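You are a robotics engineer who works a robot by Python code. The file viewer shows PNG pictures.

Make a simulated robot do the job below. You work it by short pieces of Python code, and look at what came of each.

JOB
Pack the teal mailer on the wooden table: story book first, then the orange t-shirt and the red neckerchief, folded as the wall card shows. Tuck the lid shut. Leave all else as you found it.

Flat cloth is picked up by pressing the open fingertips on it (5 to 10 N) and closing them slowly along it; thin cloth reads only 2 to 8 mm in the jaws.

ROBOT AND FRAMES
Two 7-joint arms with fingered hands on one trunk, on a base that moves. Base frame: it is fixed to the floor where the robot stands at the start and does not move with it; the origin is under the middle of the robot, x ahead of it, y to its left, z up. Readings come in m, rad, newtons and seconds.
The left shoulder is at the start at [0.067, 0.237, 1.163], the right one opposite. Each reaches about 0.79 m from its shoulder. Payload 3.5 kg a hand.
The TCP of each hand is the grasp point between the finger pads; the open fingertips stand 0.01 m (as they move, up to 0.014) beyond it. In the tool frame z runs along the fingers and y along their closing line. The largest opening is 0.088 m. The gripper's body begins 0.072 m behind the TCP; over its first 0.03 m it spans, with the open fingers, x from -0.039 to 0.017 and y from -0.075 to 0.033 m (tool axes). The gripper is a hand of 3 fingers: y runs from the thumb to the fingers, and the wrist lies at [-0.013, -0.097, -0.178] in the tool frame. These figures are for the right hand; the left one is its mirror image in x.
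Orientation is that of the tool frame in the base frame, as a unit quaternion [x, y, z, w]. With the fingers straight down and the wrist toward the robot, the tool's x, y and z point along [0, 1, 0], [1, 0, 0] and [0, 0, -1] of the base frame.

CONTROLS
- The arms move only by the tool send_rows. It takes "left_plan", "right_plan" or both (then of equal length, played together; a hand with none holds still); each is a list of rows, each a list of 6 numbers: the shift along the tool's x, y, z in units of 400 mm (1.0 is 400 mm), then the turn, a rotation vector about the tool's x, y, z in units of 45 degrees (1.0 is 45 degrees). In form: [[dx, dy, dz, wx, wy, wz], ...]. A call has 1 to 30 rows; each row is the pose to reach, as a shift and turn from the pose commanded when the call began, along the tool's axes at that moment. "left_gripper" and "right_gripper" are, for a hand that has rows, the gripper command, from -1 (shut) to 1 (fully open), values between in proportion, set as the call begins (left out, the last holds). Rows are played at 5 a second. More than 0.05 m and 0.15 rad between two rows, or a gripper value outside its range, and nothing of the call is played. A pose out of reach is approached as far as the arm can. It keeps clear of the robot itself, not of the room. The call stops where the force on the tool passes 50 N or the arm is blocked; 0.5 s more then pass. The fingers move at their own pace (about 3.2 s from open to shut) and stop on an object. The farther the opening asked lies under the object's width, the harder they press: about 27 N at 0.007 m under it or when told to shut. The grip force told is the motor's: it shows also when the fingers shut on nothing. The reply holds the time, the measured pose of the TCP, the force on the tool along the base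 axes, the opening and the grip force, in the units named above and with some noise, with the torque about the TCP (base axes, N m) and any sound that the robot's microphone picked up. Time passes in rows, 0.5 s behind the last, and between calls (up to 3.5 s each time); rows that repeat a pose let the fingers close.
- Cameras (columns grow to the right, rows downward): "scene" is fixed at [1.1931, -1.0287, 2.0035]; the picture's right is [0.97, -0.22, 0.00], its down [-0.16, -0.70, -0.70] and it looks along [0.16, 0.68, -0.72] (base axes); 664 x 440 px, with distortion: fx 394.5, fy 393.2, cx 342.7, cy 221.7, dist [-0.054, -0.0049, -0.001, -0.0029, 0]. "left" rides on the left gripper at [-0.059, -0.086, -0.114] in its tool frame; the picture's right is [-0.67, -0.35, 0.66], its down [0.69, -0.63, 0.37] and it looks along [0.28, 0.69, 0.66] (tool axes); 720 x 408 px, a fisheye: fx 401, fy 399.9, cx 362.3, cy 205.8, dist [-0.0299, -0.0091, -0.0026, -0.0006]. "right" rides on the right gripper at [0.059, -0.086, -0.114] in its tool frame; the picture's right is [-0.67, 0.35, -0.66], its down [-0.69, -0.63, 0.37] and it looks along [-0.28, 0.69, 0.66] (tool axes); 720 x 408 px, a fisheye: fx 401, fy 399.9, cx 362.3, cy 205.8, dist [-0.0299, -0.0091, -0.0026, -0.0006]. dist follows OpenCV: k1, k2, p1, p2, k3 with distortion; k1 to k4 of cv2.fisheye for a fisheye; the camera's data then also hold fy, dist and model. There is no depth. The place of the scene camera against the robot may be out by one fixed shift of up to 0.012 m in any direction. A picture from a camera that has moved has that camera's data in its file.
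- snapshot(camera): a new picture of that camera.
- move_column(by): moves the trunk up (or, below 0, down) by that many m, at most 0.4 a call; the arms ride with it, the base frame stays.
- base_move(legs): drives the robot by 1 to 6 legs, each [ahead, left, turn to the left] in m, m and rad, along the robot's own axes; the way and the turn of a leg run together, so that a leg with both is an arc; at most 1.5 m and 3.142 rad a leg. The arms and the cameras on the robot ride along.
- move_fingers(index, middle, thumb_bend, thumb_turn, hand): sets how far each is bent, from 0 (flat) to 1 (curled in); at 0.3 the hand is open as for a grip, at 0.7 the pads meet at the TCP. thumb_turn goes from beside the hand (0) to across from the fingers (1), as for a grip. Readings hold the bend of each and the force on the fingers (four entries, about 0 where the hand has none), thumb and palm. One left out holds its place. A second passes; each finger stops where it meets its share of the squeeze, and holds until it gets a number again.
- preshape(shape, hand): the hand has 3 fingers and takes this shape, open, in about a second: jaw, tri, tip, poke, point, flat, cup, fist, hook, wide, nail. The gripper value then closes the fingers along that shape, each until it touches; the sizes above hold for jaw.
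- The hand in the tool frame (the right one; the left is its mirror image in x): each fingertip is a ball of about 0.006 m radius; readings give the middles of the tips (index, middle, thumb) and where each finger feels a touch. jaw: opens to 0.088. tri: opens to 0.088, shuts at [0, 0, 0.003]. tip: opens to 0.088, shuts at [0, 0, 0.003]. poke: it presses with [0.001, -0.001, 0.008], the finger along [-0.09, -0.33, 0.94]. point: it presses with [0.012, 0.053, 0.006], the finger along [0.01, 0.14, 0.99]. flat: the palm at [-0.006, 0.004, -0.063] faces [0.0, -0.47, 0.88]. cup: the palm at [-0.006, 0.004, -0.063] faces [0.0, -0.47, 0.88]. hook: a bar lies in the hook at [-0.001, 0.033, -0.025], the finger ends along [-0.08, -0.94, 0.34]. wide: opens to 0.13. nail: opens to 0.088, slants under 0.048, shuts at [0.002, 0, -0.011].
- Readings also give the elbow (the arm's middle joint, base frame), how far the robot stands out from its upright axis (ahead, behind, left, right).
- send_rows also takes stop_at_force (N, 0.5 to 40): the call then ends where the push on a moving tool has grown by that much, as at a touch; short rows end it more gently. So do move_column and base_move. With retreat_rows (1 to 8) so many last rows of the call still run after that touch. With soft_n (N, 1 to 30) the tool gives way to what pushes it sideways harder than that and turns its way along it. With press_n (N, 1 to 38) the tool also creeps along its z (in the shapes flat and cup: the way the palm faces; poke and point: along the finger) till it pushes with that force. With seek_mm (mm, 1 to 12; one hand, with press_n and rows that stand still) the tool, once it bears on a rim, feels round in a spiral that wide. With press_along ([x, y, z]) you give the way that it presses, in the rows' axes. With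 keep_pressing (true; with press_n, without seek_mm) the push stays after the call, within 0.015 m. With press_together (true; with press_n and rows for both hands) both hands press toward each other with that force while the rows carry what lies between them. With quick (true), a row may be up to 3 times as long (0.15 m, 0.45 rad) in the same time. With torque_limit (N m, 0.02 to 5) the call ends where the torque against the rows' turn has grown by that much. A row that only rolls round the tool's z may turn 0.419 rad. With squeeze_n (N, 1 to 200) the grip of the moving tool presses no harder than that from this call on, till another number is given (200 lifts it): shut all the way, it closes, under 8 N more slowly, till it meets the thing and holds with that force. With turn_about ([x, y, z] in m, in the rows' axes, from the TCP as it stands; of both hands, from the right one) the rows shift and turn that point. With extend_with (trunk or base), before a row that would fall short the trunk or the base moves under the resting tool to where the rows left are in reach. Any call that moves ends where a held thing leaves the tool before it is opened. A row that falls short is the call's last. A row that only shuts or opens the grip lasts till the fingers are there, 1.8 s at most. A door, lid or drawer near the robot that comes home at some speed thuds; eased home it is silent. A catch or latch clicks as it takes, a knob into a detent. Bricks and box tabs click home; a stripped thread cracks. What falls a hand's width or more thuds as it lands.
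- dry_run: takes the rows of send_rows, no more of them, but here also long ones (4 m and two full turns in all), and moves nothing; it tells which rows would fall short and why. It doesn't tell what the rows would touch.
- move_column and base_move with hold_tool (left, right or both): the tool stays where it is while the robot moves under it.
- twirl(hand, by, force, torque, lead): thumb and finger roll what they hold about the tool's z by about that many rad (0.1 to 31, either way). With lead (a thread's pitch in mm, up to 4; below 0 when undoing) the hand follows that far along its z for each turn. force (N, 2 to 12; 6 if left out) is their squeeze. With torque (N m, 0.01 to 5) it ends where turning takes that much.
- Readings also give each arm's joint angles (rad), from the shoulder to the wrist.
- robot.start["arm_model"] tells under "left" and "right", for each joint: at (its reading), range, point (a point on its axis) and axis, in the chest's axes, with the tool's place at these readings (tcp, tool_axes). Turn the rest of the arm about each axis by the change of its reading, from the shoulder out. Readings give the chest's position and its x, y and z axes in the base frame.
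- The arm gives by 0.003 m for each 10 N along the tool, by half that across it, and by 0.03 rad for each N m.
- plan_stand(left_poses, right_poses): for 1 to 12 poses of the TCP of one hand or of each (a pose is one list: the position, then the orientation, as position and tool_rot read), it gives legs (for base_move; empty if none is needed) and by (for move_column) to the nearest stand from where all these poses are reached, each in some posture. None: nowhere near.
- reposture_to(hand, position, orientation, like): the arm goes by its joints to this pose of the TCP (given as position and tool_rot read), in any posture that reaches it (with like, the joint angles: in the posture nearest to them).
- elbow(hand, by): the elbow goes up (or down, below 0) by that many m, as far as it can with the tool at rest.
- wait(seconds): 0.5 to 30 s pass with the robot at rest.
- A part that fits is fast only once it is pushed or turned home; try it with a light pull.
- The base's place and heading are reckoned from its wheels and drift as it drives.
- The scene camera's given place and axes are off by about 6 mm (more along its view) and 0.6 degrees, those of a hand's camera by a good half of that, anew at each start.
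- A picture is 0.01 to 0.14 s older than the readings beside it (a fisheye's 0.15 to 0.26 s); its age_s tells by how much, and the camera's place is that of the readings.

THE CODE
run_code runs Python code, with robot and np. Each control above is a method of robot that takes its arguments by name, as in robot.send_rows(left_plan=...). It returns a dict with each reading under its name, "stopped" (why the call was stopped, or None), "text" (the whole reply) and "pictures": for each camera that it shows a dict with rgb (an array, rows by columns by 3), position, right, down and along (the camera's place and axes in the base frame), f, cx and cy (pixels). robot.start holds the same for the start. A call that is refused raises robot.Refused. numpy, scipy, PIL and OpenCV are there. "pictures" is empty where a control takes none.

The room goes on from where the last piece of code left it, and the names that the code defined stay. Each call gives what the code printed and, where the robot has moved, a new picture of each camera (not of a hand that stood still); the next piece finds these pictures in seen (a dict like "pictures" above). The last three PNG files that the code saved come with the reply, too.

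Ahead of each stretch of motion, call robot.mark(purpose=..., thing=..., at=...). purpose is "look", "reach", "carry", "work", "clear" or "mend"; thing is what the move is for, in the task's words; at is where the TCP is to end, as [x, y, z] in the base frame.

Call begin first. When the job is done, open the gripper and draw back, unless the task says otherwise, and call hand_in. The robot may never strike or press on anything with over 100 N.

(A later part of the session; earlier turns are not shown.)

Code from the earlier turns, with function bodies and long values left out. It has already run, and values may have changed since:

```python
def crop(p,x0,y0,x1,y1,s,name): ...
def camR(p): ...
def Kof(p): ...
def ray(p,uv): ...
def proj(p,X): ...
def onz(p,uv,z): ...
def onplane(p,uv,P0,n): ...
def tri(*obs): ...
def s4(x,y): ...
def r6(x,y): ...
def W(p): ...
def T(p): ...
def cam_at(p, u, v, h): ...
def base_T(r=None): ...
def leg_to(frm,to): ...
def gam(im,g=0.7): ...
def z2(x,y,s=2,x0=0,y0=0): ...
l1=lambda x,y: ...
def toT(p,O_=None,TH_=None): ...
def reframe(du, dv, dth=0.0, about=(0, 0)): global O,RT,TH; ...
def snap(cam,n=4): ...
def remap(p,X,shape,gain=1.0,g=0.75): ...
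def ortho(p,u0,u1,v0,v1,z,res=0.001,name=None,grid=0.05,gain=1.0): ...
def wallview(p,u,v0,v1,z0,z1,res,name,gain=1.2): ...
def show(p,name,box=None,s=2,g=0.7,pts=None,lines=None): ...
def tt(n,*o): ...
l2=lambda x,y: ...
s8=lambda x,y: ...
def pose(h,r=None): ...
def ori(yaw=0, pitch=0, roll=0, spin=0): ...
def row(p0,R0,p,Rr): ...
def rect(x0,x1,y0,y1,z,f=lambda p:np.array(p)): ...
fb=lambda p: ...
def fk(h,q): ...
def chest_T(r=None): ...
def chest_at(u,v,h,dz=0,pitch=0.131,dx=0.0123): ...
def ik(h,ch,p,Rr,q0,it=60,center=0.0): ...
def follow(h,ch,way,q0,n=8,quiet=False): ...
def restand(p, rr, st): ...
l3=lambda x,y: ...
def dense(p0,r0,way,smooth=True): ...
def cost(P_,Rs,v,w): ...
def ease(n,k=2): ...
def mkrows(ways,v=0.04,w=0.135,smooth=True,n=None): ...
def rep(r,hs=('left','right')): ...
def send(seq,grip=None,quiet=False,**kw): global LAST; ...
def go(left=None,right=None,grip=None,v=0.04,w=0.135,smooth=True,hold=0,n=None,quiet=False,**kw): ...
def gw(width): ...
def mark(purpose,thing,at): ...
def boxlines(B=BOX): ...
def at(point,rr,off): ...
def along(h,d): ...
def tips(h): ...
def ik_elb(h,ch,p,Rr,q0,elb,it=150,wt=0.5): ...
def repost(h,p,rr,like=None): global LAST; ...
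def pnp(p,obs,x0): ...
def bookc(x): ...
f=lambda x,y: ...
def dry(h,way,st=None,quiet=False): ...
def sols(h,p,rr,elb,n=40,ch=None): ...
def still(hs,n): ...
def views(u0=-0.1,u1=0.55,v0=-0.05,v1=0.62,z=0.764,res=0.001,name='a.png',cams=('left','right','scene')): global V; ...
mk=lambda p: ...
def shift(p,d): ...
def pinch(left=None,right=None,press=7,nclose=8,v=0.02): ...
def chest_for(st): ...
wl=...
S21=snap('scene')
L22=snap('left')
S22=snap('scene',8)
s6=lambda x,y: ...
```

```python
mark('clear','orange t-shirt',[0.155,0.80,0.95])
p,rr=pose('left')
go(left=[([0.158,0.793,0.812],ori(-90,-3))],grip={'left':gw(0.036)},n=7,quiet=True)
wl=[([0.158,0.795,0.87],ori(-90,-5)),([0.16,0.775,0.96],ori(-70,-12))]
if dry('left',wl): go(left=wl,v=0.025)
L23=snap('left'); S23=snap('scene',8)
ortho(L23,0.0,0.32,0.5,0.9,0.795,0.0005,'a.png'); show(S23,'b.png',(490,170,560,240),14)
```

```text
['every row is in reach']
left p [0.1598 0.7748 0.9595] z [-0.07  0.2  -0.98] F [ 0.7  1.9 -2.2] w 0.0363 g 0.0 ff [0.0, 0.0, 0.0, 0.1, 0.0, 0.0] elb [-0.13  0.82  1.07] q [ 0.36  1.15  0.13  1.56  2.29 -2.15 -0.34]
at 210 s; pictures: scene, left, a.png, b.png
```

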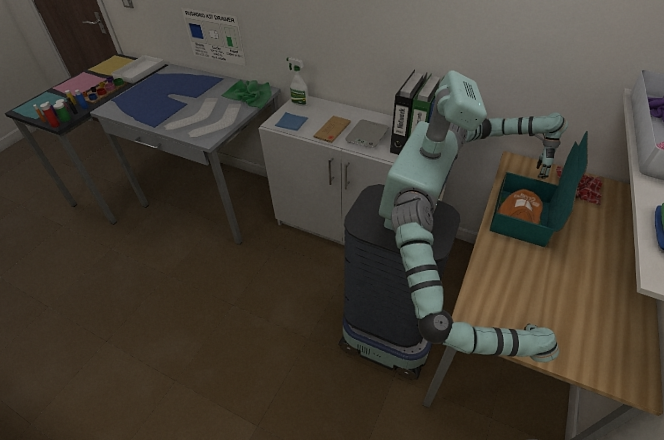

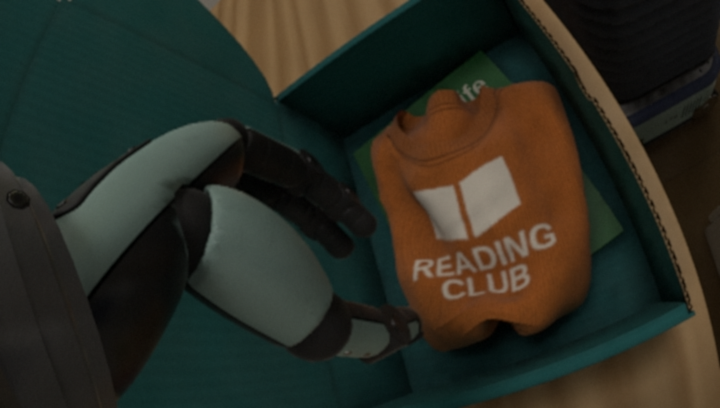

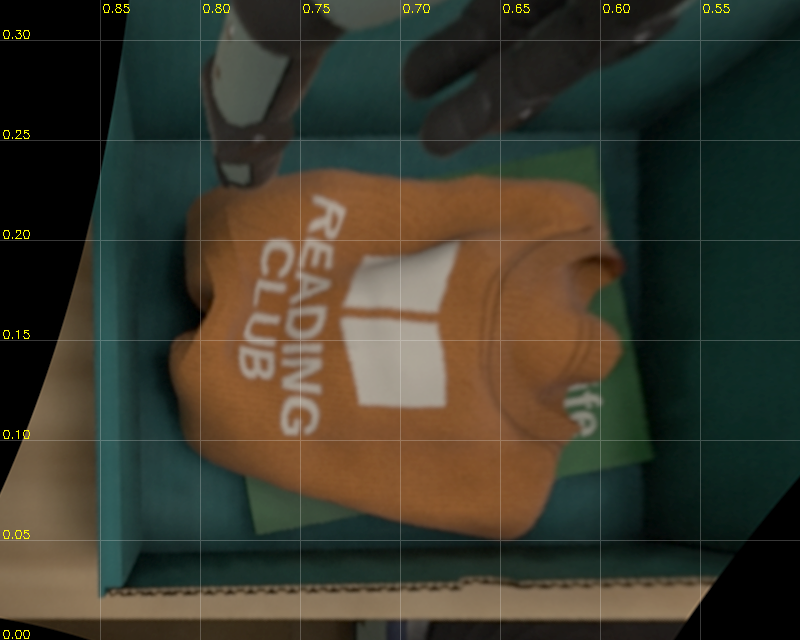

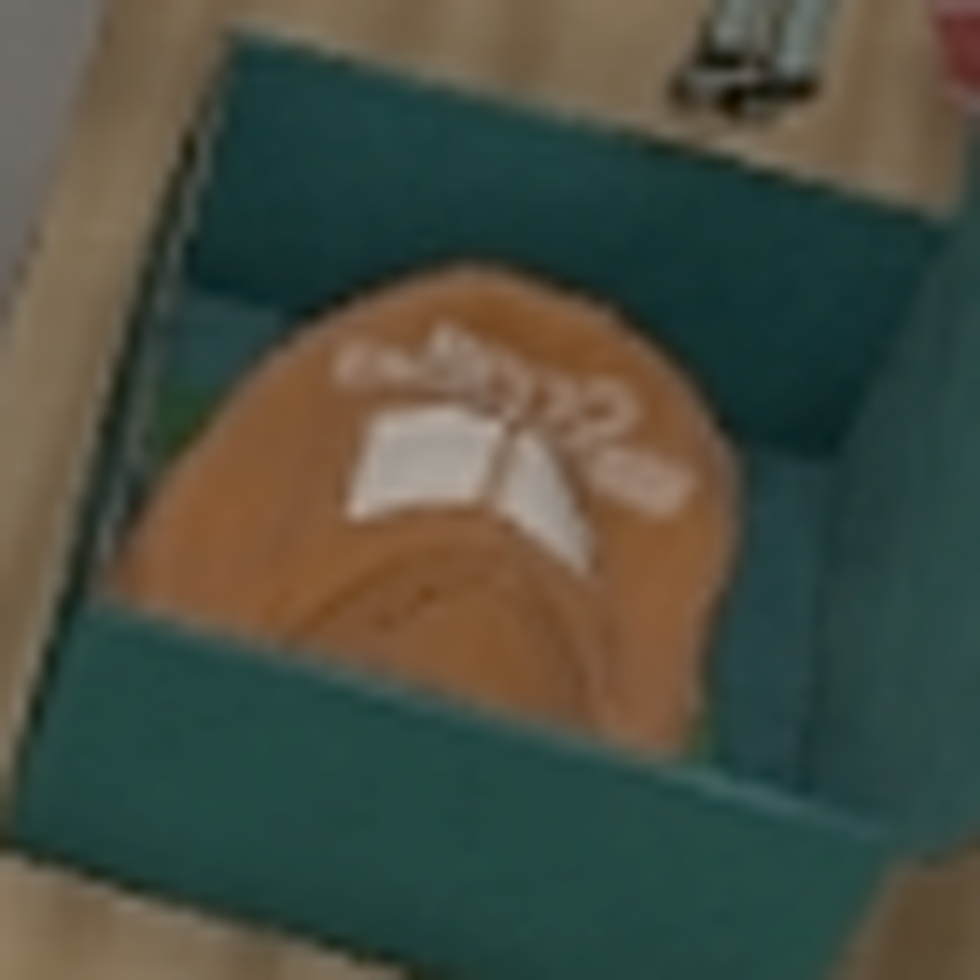

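```python
mark('work','orange t-shirt',[0.152,0.778,0.792])
wl=[([0.156,0.778,0.90],ori(-25,-4)),([0.152,0.778,0.835],ori(-8,0))]
wl2=[([0.150,0.778,0.790],ori(-8,0))]
if dry('left',wl+wl2):
    go(left=wl,v=0.025,quiet=True)
    seq=mkrows({'left':wl2},n=7); seq['left']+=[seq['left'][-1]]*3
    send(seq,grip={'left':1.0})
    go(left=[([0.150,0.778,0.85],ori(-8,0)),([0.15,0.78,0.93],ori(-25,-15))],v=0.025)
L23=snap('left'); S23=snap('scene',8)
ortho(L23,0.0,0.32,0.5,0.9,0.79,0.0005,'a.png'); show(S23,'b.png',(490,170,560,240),14)
```

```text
['every row is in reach']
left p [0.15   0.7779 0.7901] z [ 0.  0. -1.] F [ 0.9 -0.5  3.2] w 0.0804 g 0.0 ff [0.0, 0.0, 0.0, 0.0, 0.1, 0.0] elb [-0.22  0.73  0.93] q [-0.02  0.62  0.35  1.73  1.24 -1.37  0.04]
left p [0.1501 0.781  0.9301] z [-0.23  0.11 -0.97] F [-0.  -0.3  0.3] w 0.0801 g 0.1 ff [0.0, 0.0, 0.0, 0.1, 0.0, 0.1] elb [-0.16  0.81  1.04] q [ 0.18  1.08  0.24  1.75  1.84 -1.9   0.29]
at 224 s; pictures: scene, left, a.png, b.png
```

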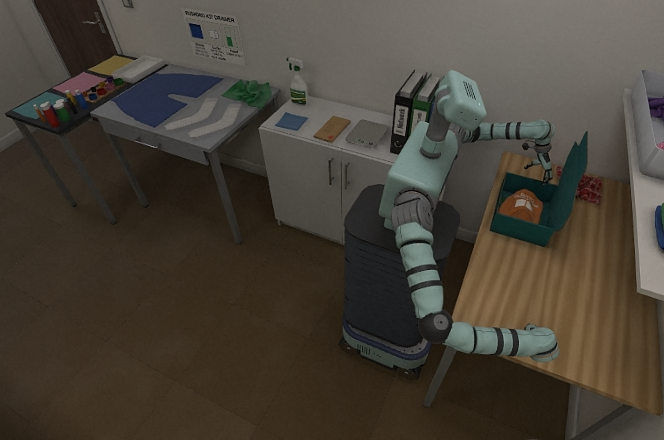

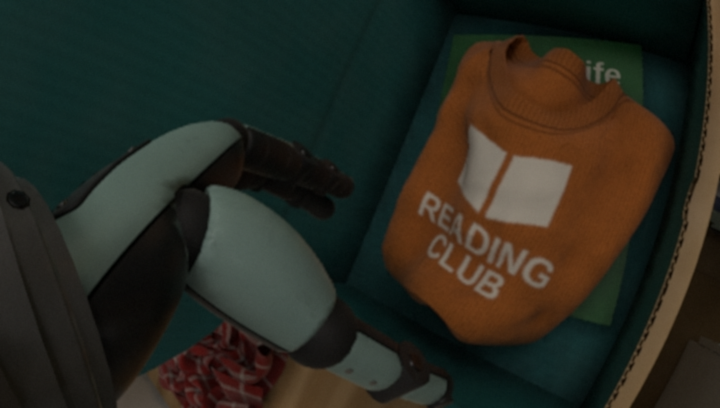

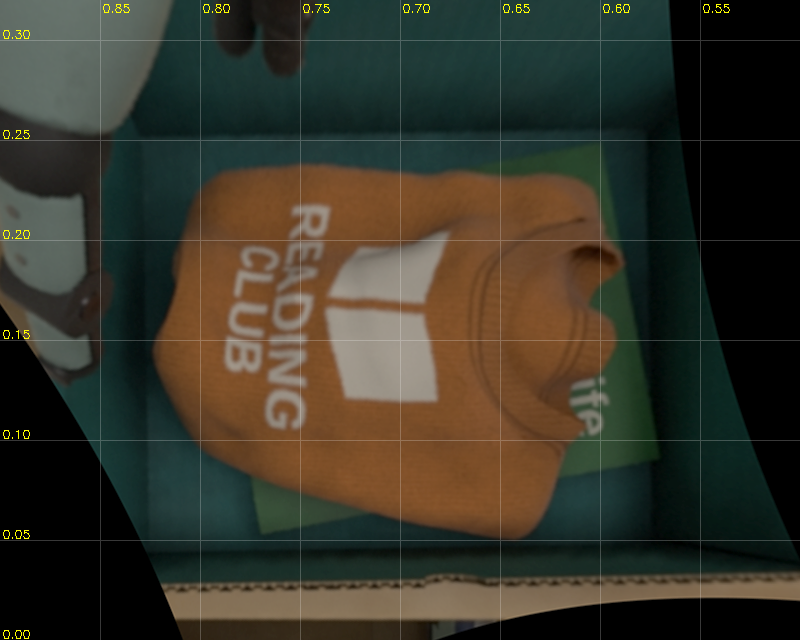

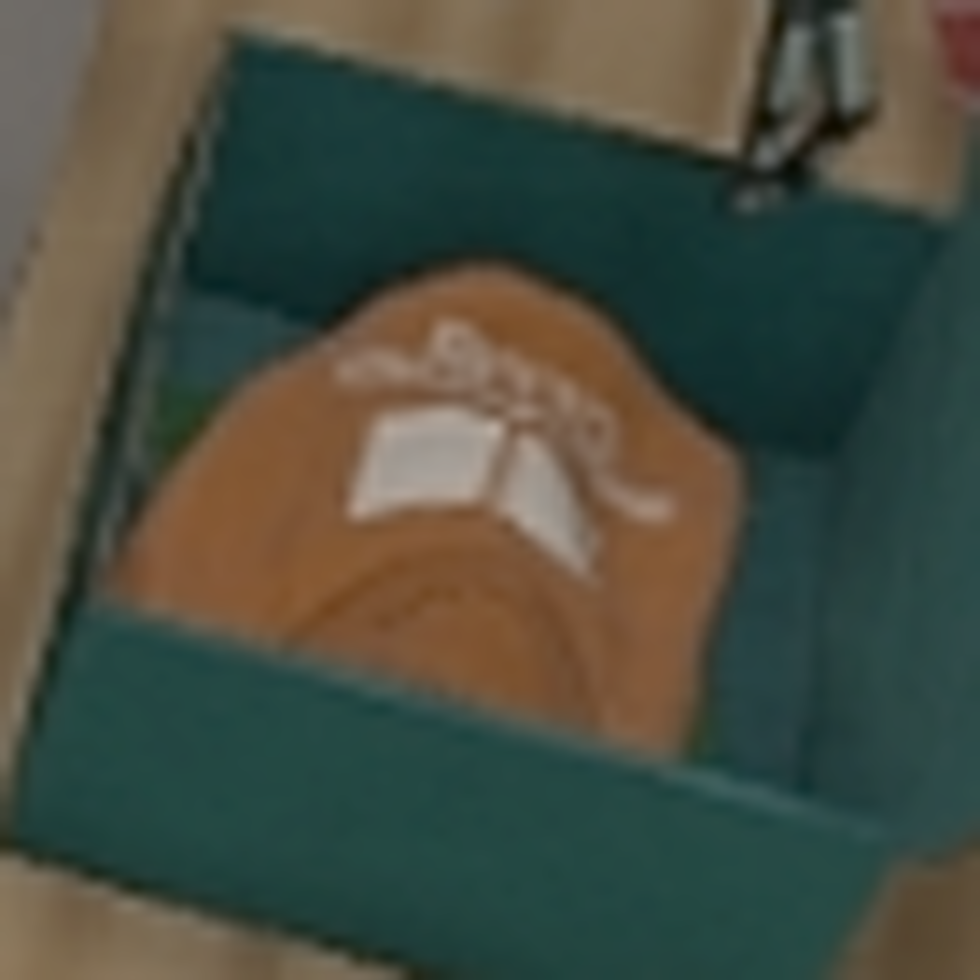

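```python
r=robot.elbow(hand='left',by=0.12); LAST=r; rep(r,('left',))
oP=ori(-5,0)
wl=[([0.150,0.775,0.88],ori(-12,-5)),([0.149,0.775,0.84],oP)]
if dry('left',wl+[([0.149,0.775,0.785],oP)]):
    go(left=wl,grip={'left':gw(0.012)},n=11,quiet=True)
    go(left=[([0.149,0.775,0.793],oP)],v=0.012)
    L24=snap('left'); S24=snap('scene',6); show(S24,'b.png',(490,170,560,240),14)
```

```text
left p [0.1507 0.7807 0.9299] z [-0.23  0.11 -0.97] F [-0.2 -0.8  0.7] w 0.0801 g 0.0 ff [0.1, 0.0, 0.0, 0.0, 0.0, 0.0] elb [-0.17  0.85  1.16] q [ 0.14  1.54 -0.14  1.75  1.96 -1.28  0.12]
['every row is in reach']
left p [0.1485 0.7742 0.7939] z [-0.  0. -1.] F [0.4 0.2 5.1] w 0.0099 g 0.1 ff [0.0, 0.1, 0.0, 0.0, 0.0, 0.0] elb [-0.22  0.83  1.06] q [-0.09  1.19 -0.15  1.76  1.22 -0.79  0.39]
at 232 s; pictures: scene, left, b.png
```

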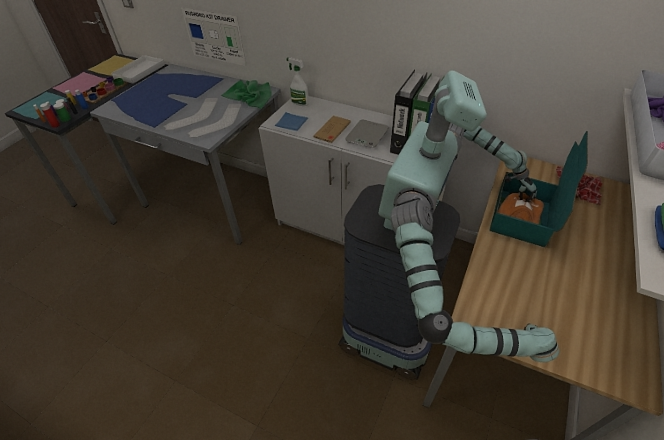

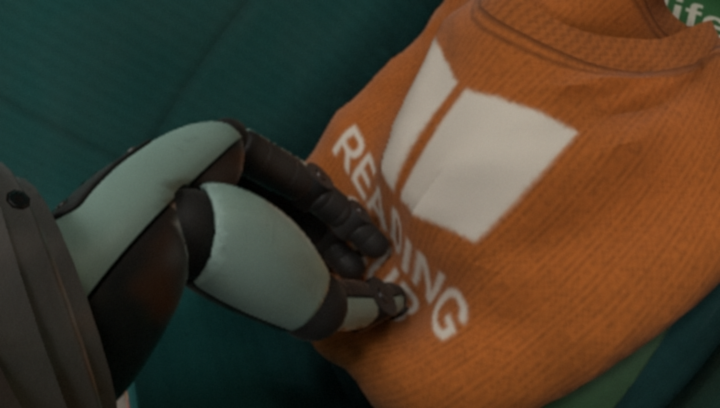

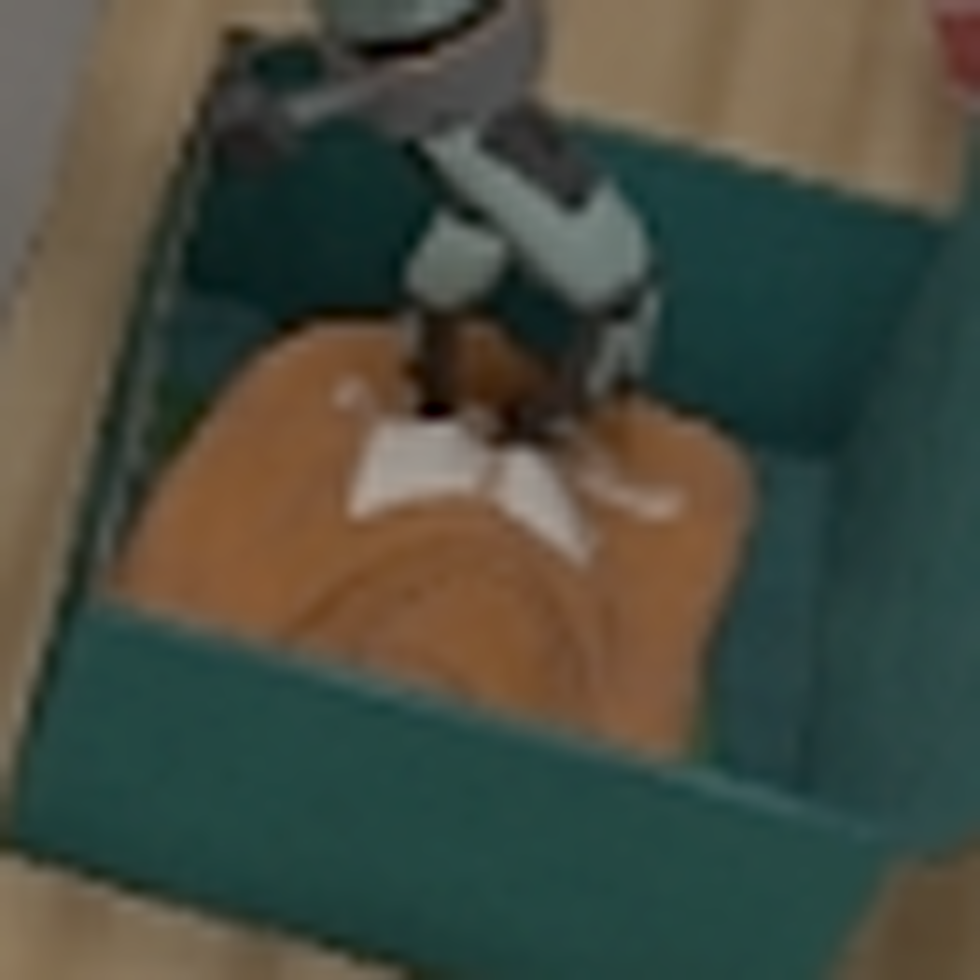

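```python
send(still(('left',),13),grip={'left':1.0})
mark('clear','orange t-shirt',[0.15,0.775,0.93])
go(left=[([0.150,0.775,0.85],ori(-8,0)),([0.15,0.775,0.93],ori(-25,-15))],v=0.025)
L23=snap('left'); S23=snap('scene',8)
ortho(L23,0.0,0.32,0.5,0.9,0.79,0.0005,'a.png'); show(S23,'b.png',(490,170,560,240),14)
```

```text
left p [0.1483 0.7743 0.7932] z [-0.  0. -1.] F [0.4 0.1 3. ] w 0.0795 g 0.0 ff [0.0, 0.0, 0.0, 0.0, 0.1, 0.0] elb [-0.22  0.83  1.06] q [-0.1   1.19 -0.15  1.76  1.22 -0.79  0.39]
left p [0.151  0.7758 0.9306] z [-0.24  0.11 -0.97] F [-0.2 -2.   1.8] w 0.0795 g 0.1 ff [0.0, 0.0, 0.0, 0.0, 0.1, 0.0] elb [-0.17  0.85  1.17] q [ 0.16  1.57 -0.19  1.77  1.96 -1.24  0.13]
at 245 s; pictures: scene, left, a.png, b.png
```

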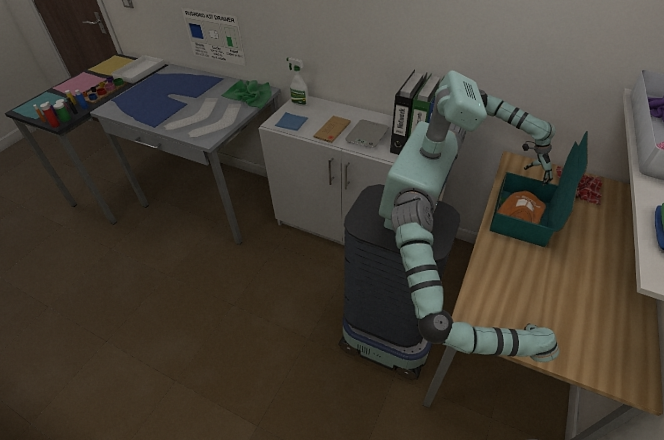

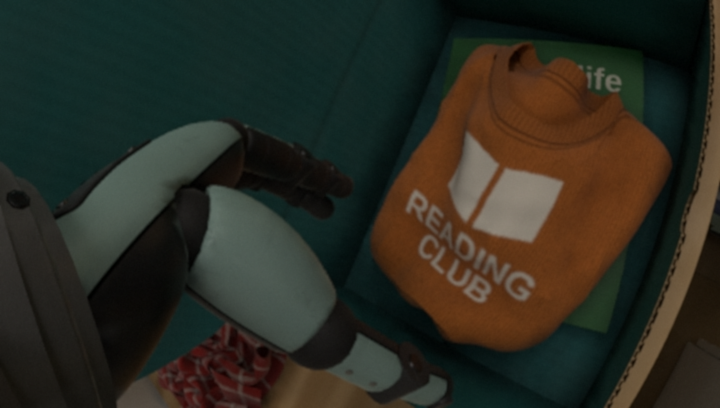

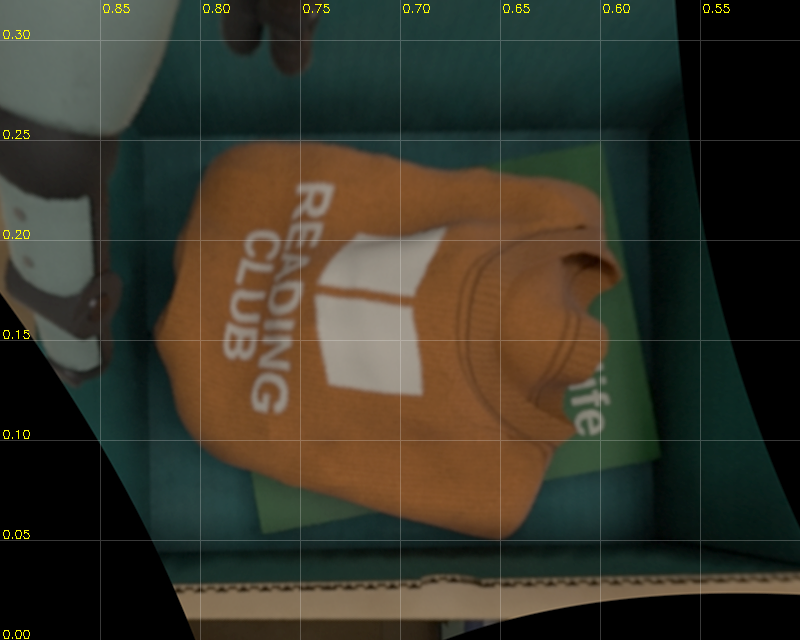

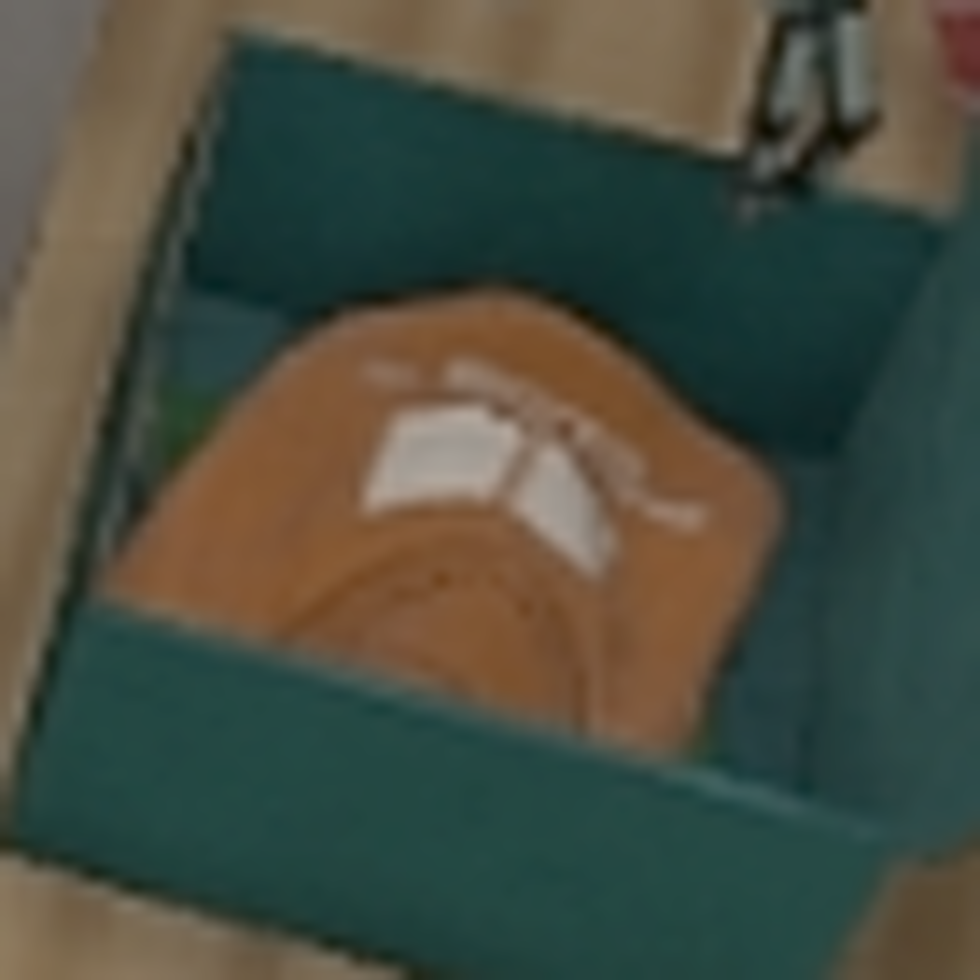

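```python
mark('reach','red neckerchief',[0.292,1.128,0.77])
b=base_T(); ST=(-0.247,b[1]+0.195,0.0)
oN=ori(25)
ok=dry('left',[([0.2,1.05,0.88],ori(10,0)),([0.292,1.128,0.82],oN),([0.292,1.128,0.768],oN)],(ST[0],ST[1]+0.008,0))
r=robot.base_move(legs=[leg_to(b,ST)]); LAST=r; rep(r); print(base_T())
L25=snap('left'); ortho(L25,-0.05,0.6,0.55,1.25,0.762,0.0008,'a.png')
```

```text
['every row is in reach']
left p [0.1604 0.9723 0.9292] z [-0.24  0.11 -0.97] F [-1.7 -2.1  2.9] w 0.0795 g 0.1 ff [0.0, 0.1, 0.1, 0.1, 0.0, 0.1] elb [-0.16  1.04  1.17] q [ 0.16  1.57 -0.19  1.77  1.96 -1.24  0.13]
right p [0.2383 0.2078 0.8609] z [ 0.01 -0.   -1.  ] F [-0.6 -0.7 -0.3] w 0.0372 g 0.1 ff [0.0, 0.0, 0.0, 0.1, 0.1, 0.0] elb [-0.03  0.03  1.08] q [ 0.74  1.1  -0.7   1.46  2.26 -1.43 -0.83]
[-0.2451  0.5001  0.0072]
at 250 s; pictures: scene, right, left, a.png
```

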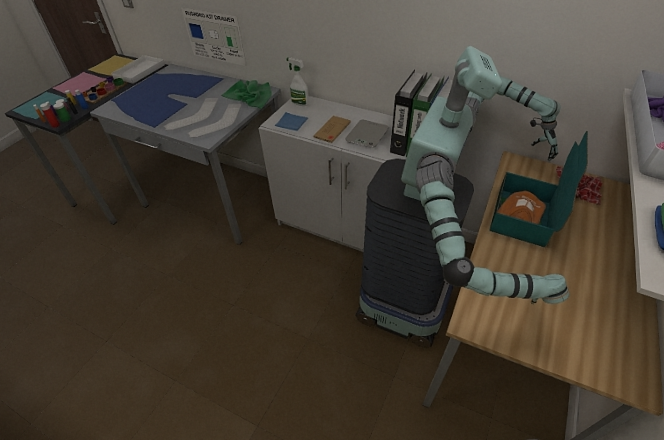

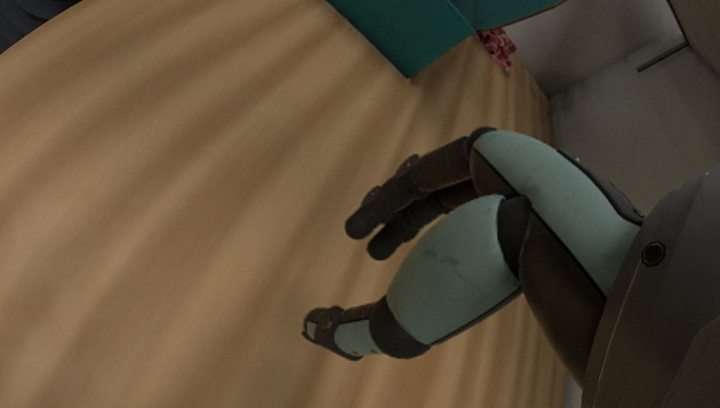

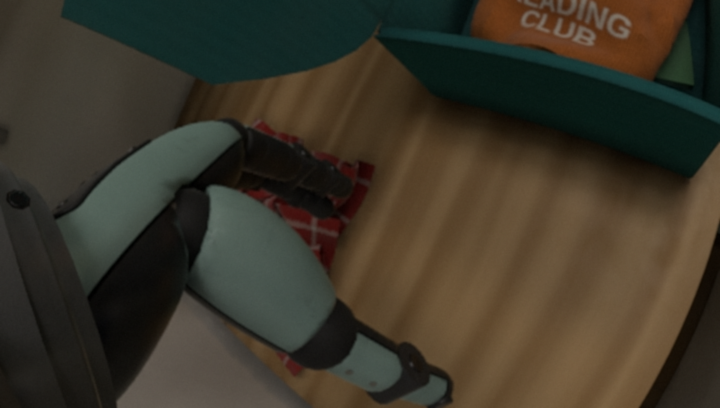

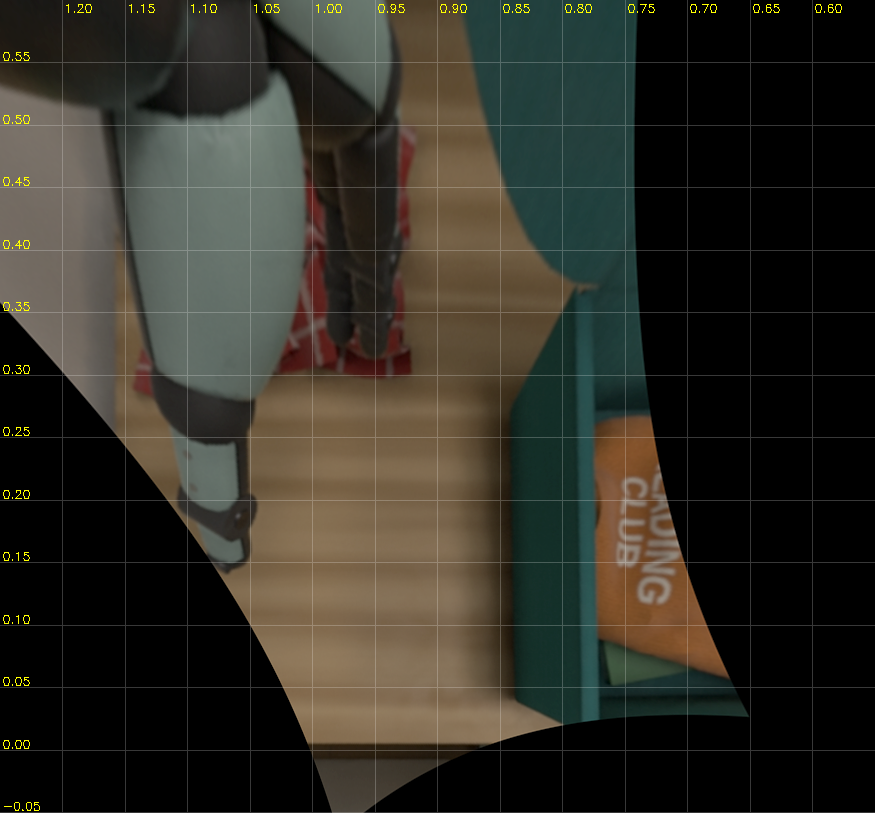

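```python
reframe(0.003,-0.013,0.0)
oN=ori(22)
wl=[([0.21,1.06,0.885],ori(5,-6)),([0.280,1.112,0.815],oN)]
if dry('left',wl+[([0.292,1.128,0.768],oN)]): go(left=wl,grip={'left':gw(0.026)},n=12)
L25=snap('left'); ortho(L25,0.2,0.56,0.88,1.22,0.762,0.0004,'a.png',grid=0.02)
```

```text
['every row is in reach']
left p [0.2798 1.1103 0.8159] z [ 0.  0. -1.] F [-1.4 -0.1  1.7] w 0.0252 g 0.1 ff [0.1, 0.0, 0.0, 0.0, 0.0, 0.0] elb [-0.09  1.01  1.06] q [ 0.49  1.12 -0.38  1.05  1.26 -0.88  0.52]
at 256 s; pictures: scene, left, a.png
```

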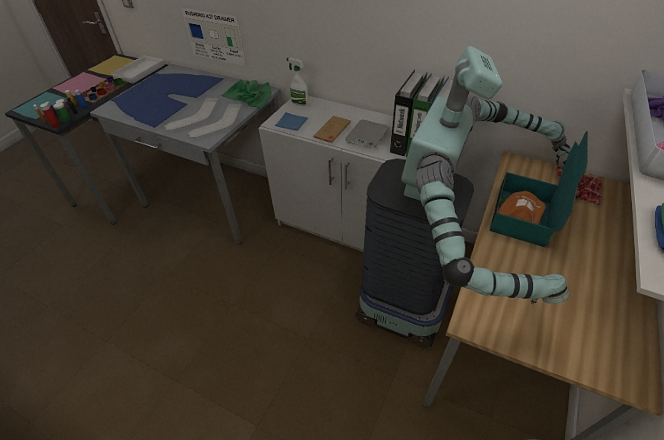

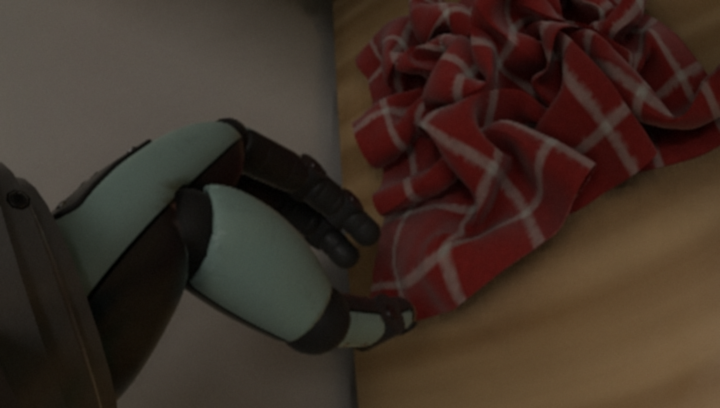

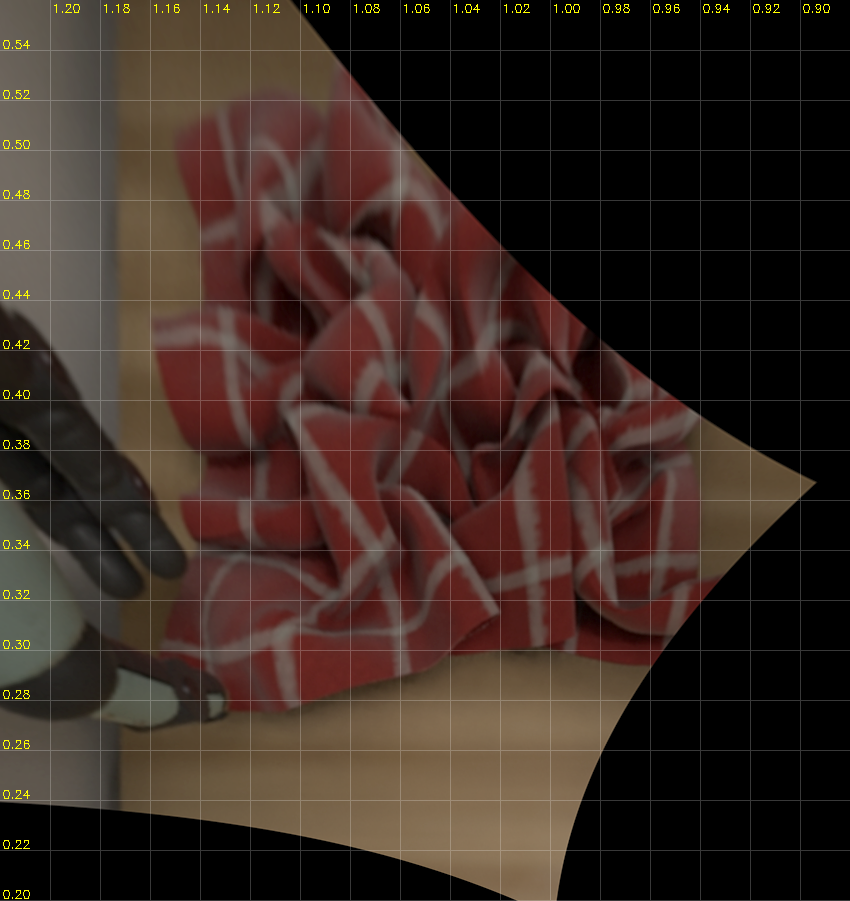

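```python
if pinch(left=[([0.296,1.129,0.79],oN),([0.297,1.130,0.772],oN)],press=7,nclose=7):
    mark('carry','red neckerchief',[0.15,0.45,0.95])
    go(left=[([0.292,1.126,0.80],oN),([0.25,1.09,0.90],ori(10,0))],v=0.025)
```

```text
left p [0.2974 1.1303 0.7698] z [ 0.01  0.   -1.  ] F [0.2 0.8 6. ] w 0.0 g 27.2 ff [0.0, 0.1, 0.1, 0.0, 0.0, 0.0] elb [-0.04  0.97  1.04] q [ 0.67  0.94 -0.38  0.61  1.33 -0.74  0.14]
left p [0.2506 1.0899 0.8975] z [-0.01  0.   -1.  ] F [-1.4 -0.   1.3] w 0.0 g 27.2 ff [0.0, 0.0, 0.0, 0.0, 0.0, 0.0] elb [-0.13  1.04  1.11] q [ 0.34  1.33 -0.25  1.36  1.52 -1.    0.43]
at 263 s; pictures: scene, left
```

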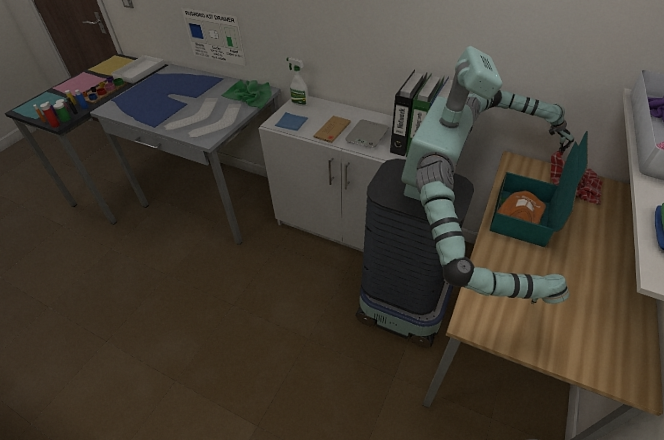

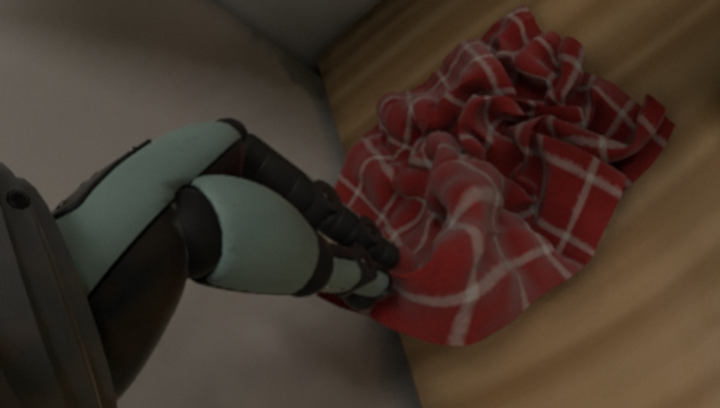

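```python
r=robot.move_column(by=0.18); LAST=r; rep(r,('left',))
p,rr=pose('left')
wl=[([0.19,1.07,1.2],ori(0,10)),([0.14,1.03,1.36],ori(-15,25))]
if dry('left',wl+[([0.14,0.75,1.40],ori(-25,25))]): go(left=wl,v=0.035)
S=snap('scene'); show(S,'b.png',(460,50,620,260),5)
```

```text
left p [0.2508 1.0903 1.0759] z [-0. -0. -1.] F [-0.9  0.2  1. ] w 0.0 g 26.8 ff [0.0, 0.1, 0.1, 0.0, 0.0, 0.1] elb [-0.13  1.02  1.27] q [ 0.42  1.21 -0.33  1.2   1.48 -1.04  0.36]
['every row is in reach']
left p [0.1402 1.0298 1.3619] z [ 0.41 -0.11 -0.91] F [0.1 1.5 0.9] w 0.0 g 27.3 ff [0.0, 0.0, 0.1, 0.0, 0.0, 0.1] elb [-0.27  1.06  1.35] q [-0.36  1.45  0.84  1.75  2.16 -1.19  0.06]
at 272 s; pictures: scene, right, left, b.png
```

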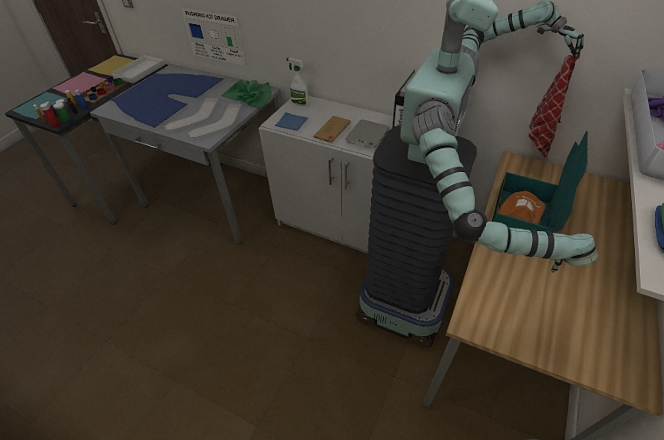

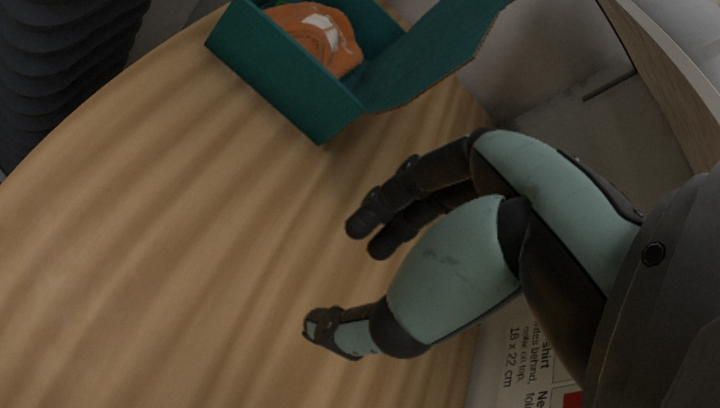

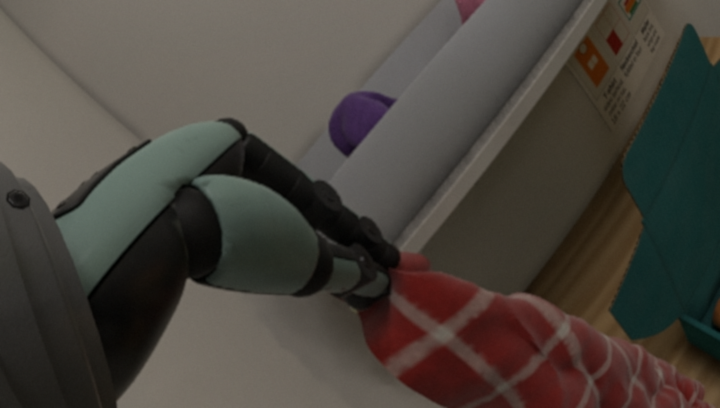

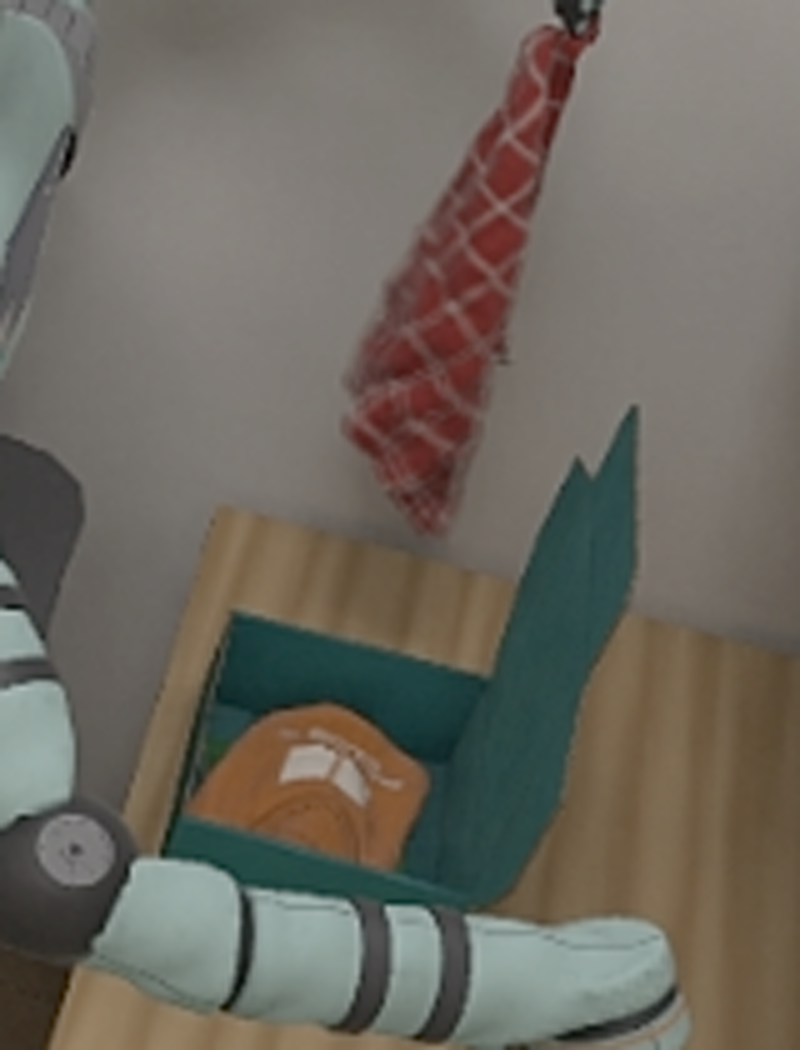

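```python
S=snap('scene',1); g=lambda x,y:z2(x,y,5,460,50)
print(onplane(S,[g(432,532),g(345,425),g(348,380),g(508,358),g(580,35)],[0,1.025,0],[0,1,0]))
show(S,'b.png',(510,45,600,170),9)
L26=snap('left',1); show(L26,'a.png',(330,220,720,408),3)
R26=snap('right'); ortho(R26,0.0,0.32,0.5,0.9,0.8,0.0006,'c.png')
```

```text
[[0.1989 1.025  0.8894]
 [0.0883 1.025  0.9781]
 [0.0764 1.025  1.024 ]
 [0.1991 1.025  1.0817]
 [0.1529 1.025  1.3682]]
at 273 s; pictures: b.png, a.png, c.png
```

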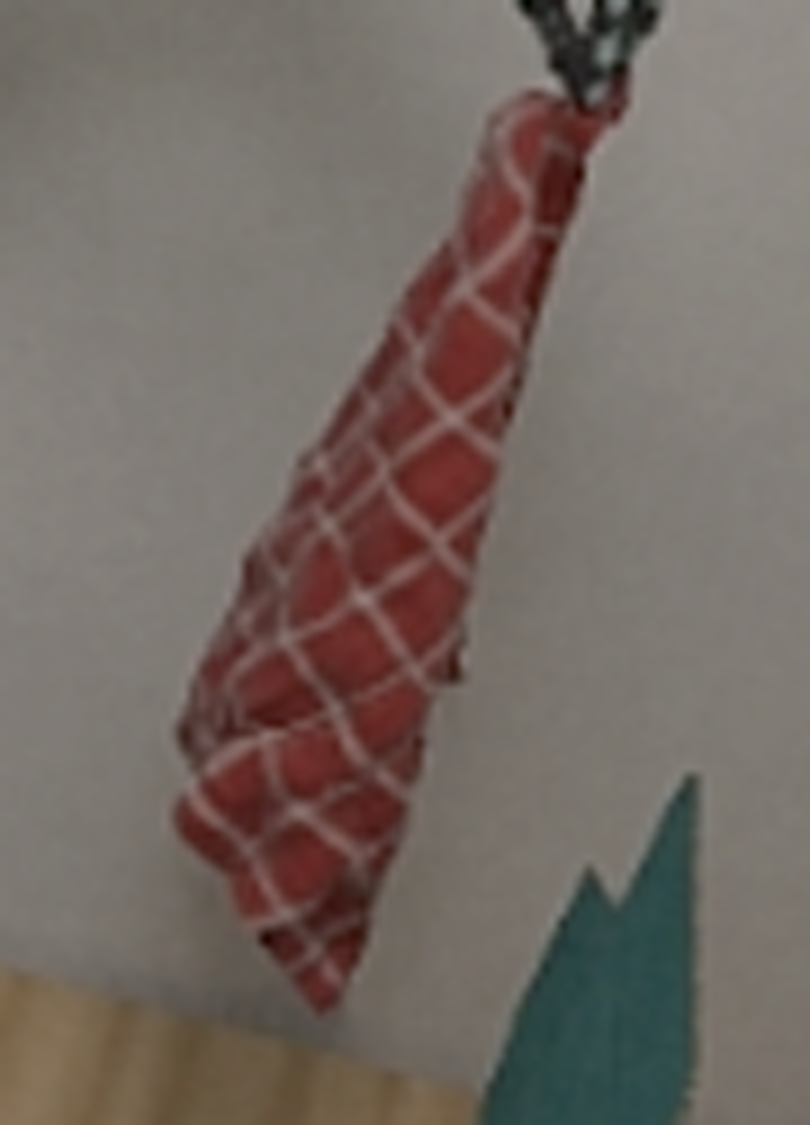

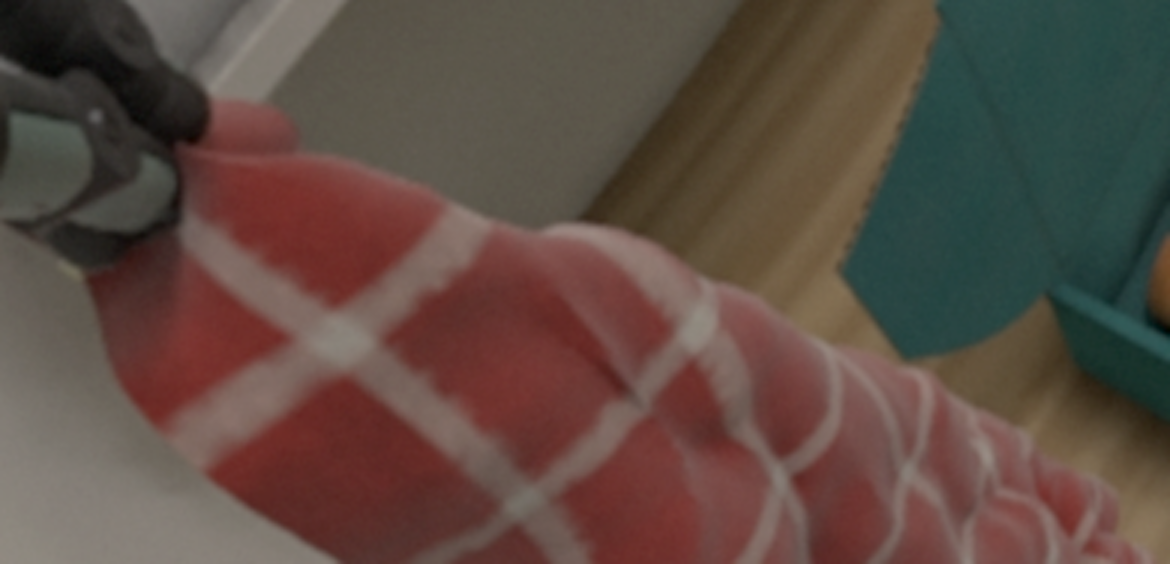

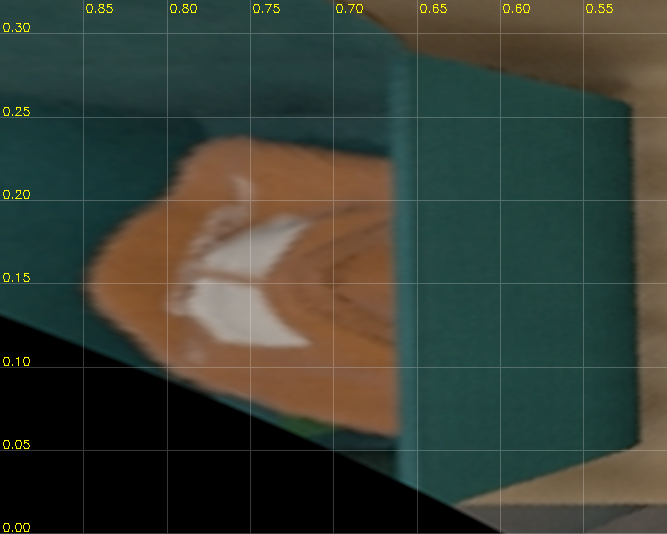

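```python
ST=(-0.35,0.29,0.0)
wl=[([0.15,0.95,1.40],ori(-15,25)),([0.20,0.84,1.41],ori(-12,25))]
w2=[([0.13,0.50,1.40],ori(0,25)),([0.19,0.39,1.36],ori(15,25))]
if dry('left',wl+[restand(*w,ST) for w in w2]):
    go(left=[([0.14,0.98,1.405],ori(-15,25)),([0.15,0.86,1.41],ori(-12,25))],v=0.03,quiet=True)
    r=robot.base_move(legs=[leg_to(base_T(),ST)]); LAST=r; rep(r); print(base_T())
    if dry('left',w2): go(left=w2,v=0.025)
S=snap('scene',1); show(S,'b.png',(480,70,620,290),5)
```

```text
['every row is in reach']
left p [0.0505 0.6336 1.4108] z [ 0.41 -0.09 -0.91] F [-0.5  2.1  0.8] w 0.0 g 27.7 ff [0.0, 0.0, 0.0, 0.0, 0.0, 0.0] elb [-0.33  0.83  1.43] q [-0.39  1.75  0.9   2.15  1.82 -1.05  0.82]
right p [ 0.1316 -0.0064  1.0404] z [ 0. -0. -1.] F [1.1 0.6 0.6] w 0.0372 g 0.1 ff [0.0, 0.0, 0.0, 0.0, 0.0, 0.0] elb [-0.15 -0.15  1.24] q [ 0.69  0.92 -0.61  1.25  2.19 -1.6  -0.82]
[-0.3503  0.2935 -0.0038]
['every row is in reach']
left p [0.191  0.3923 1.359 ] z [ 0.41  0.11 -0.91] F [-0.4  2.9  0.8] w 0.0 g 27.0 ff [0.0, 0.1, 0.0, 0.0, 0.1, 0.0] elb [-0.04  0.64  1.41] q [ 1.51  0.76 -1.01  1.87  1.41 -2.24  2.23]
at 284 s; pictures: scene, right, left, b.png
```

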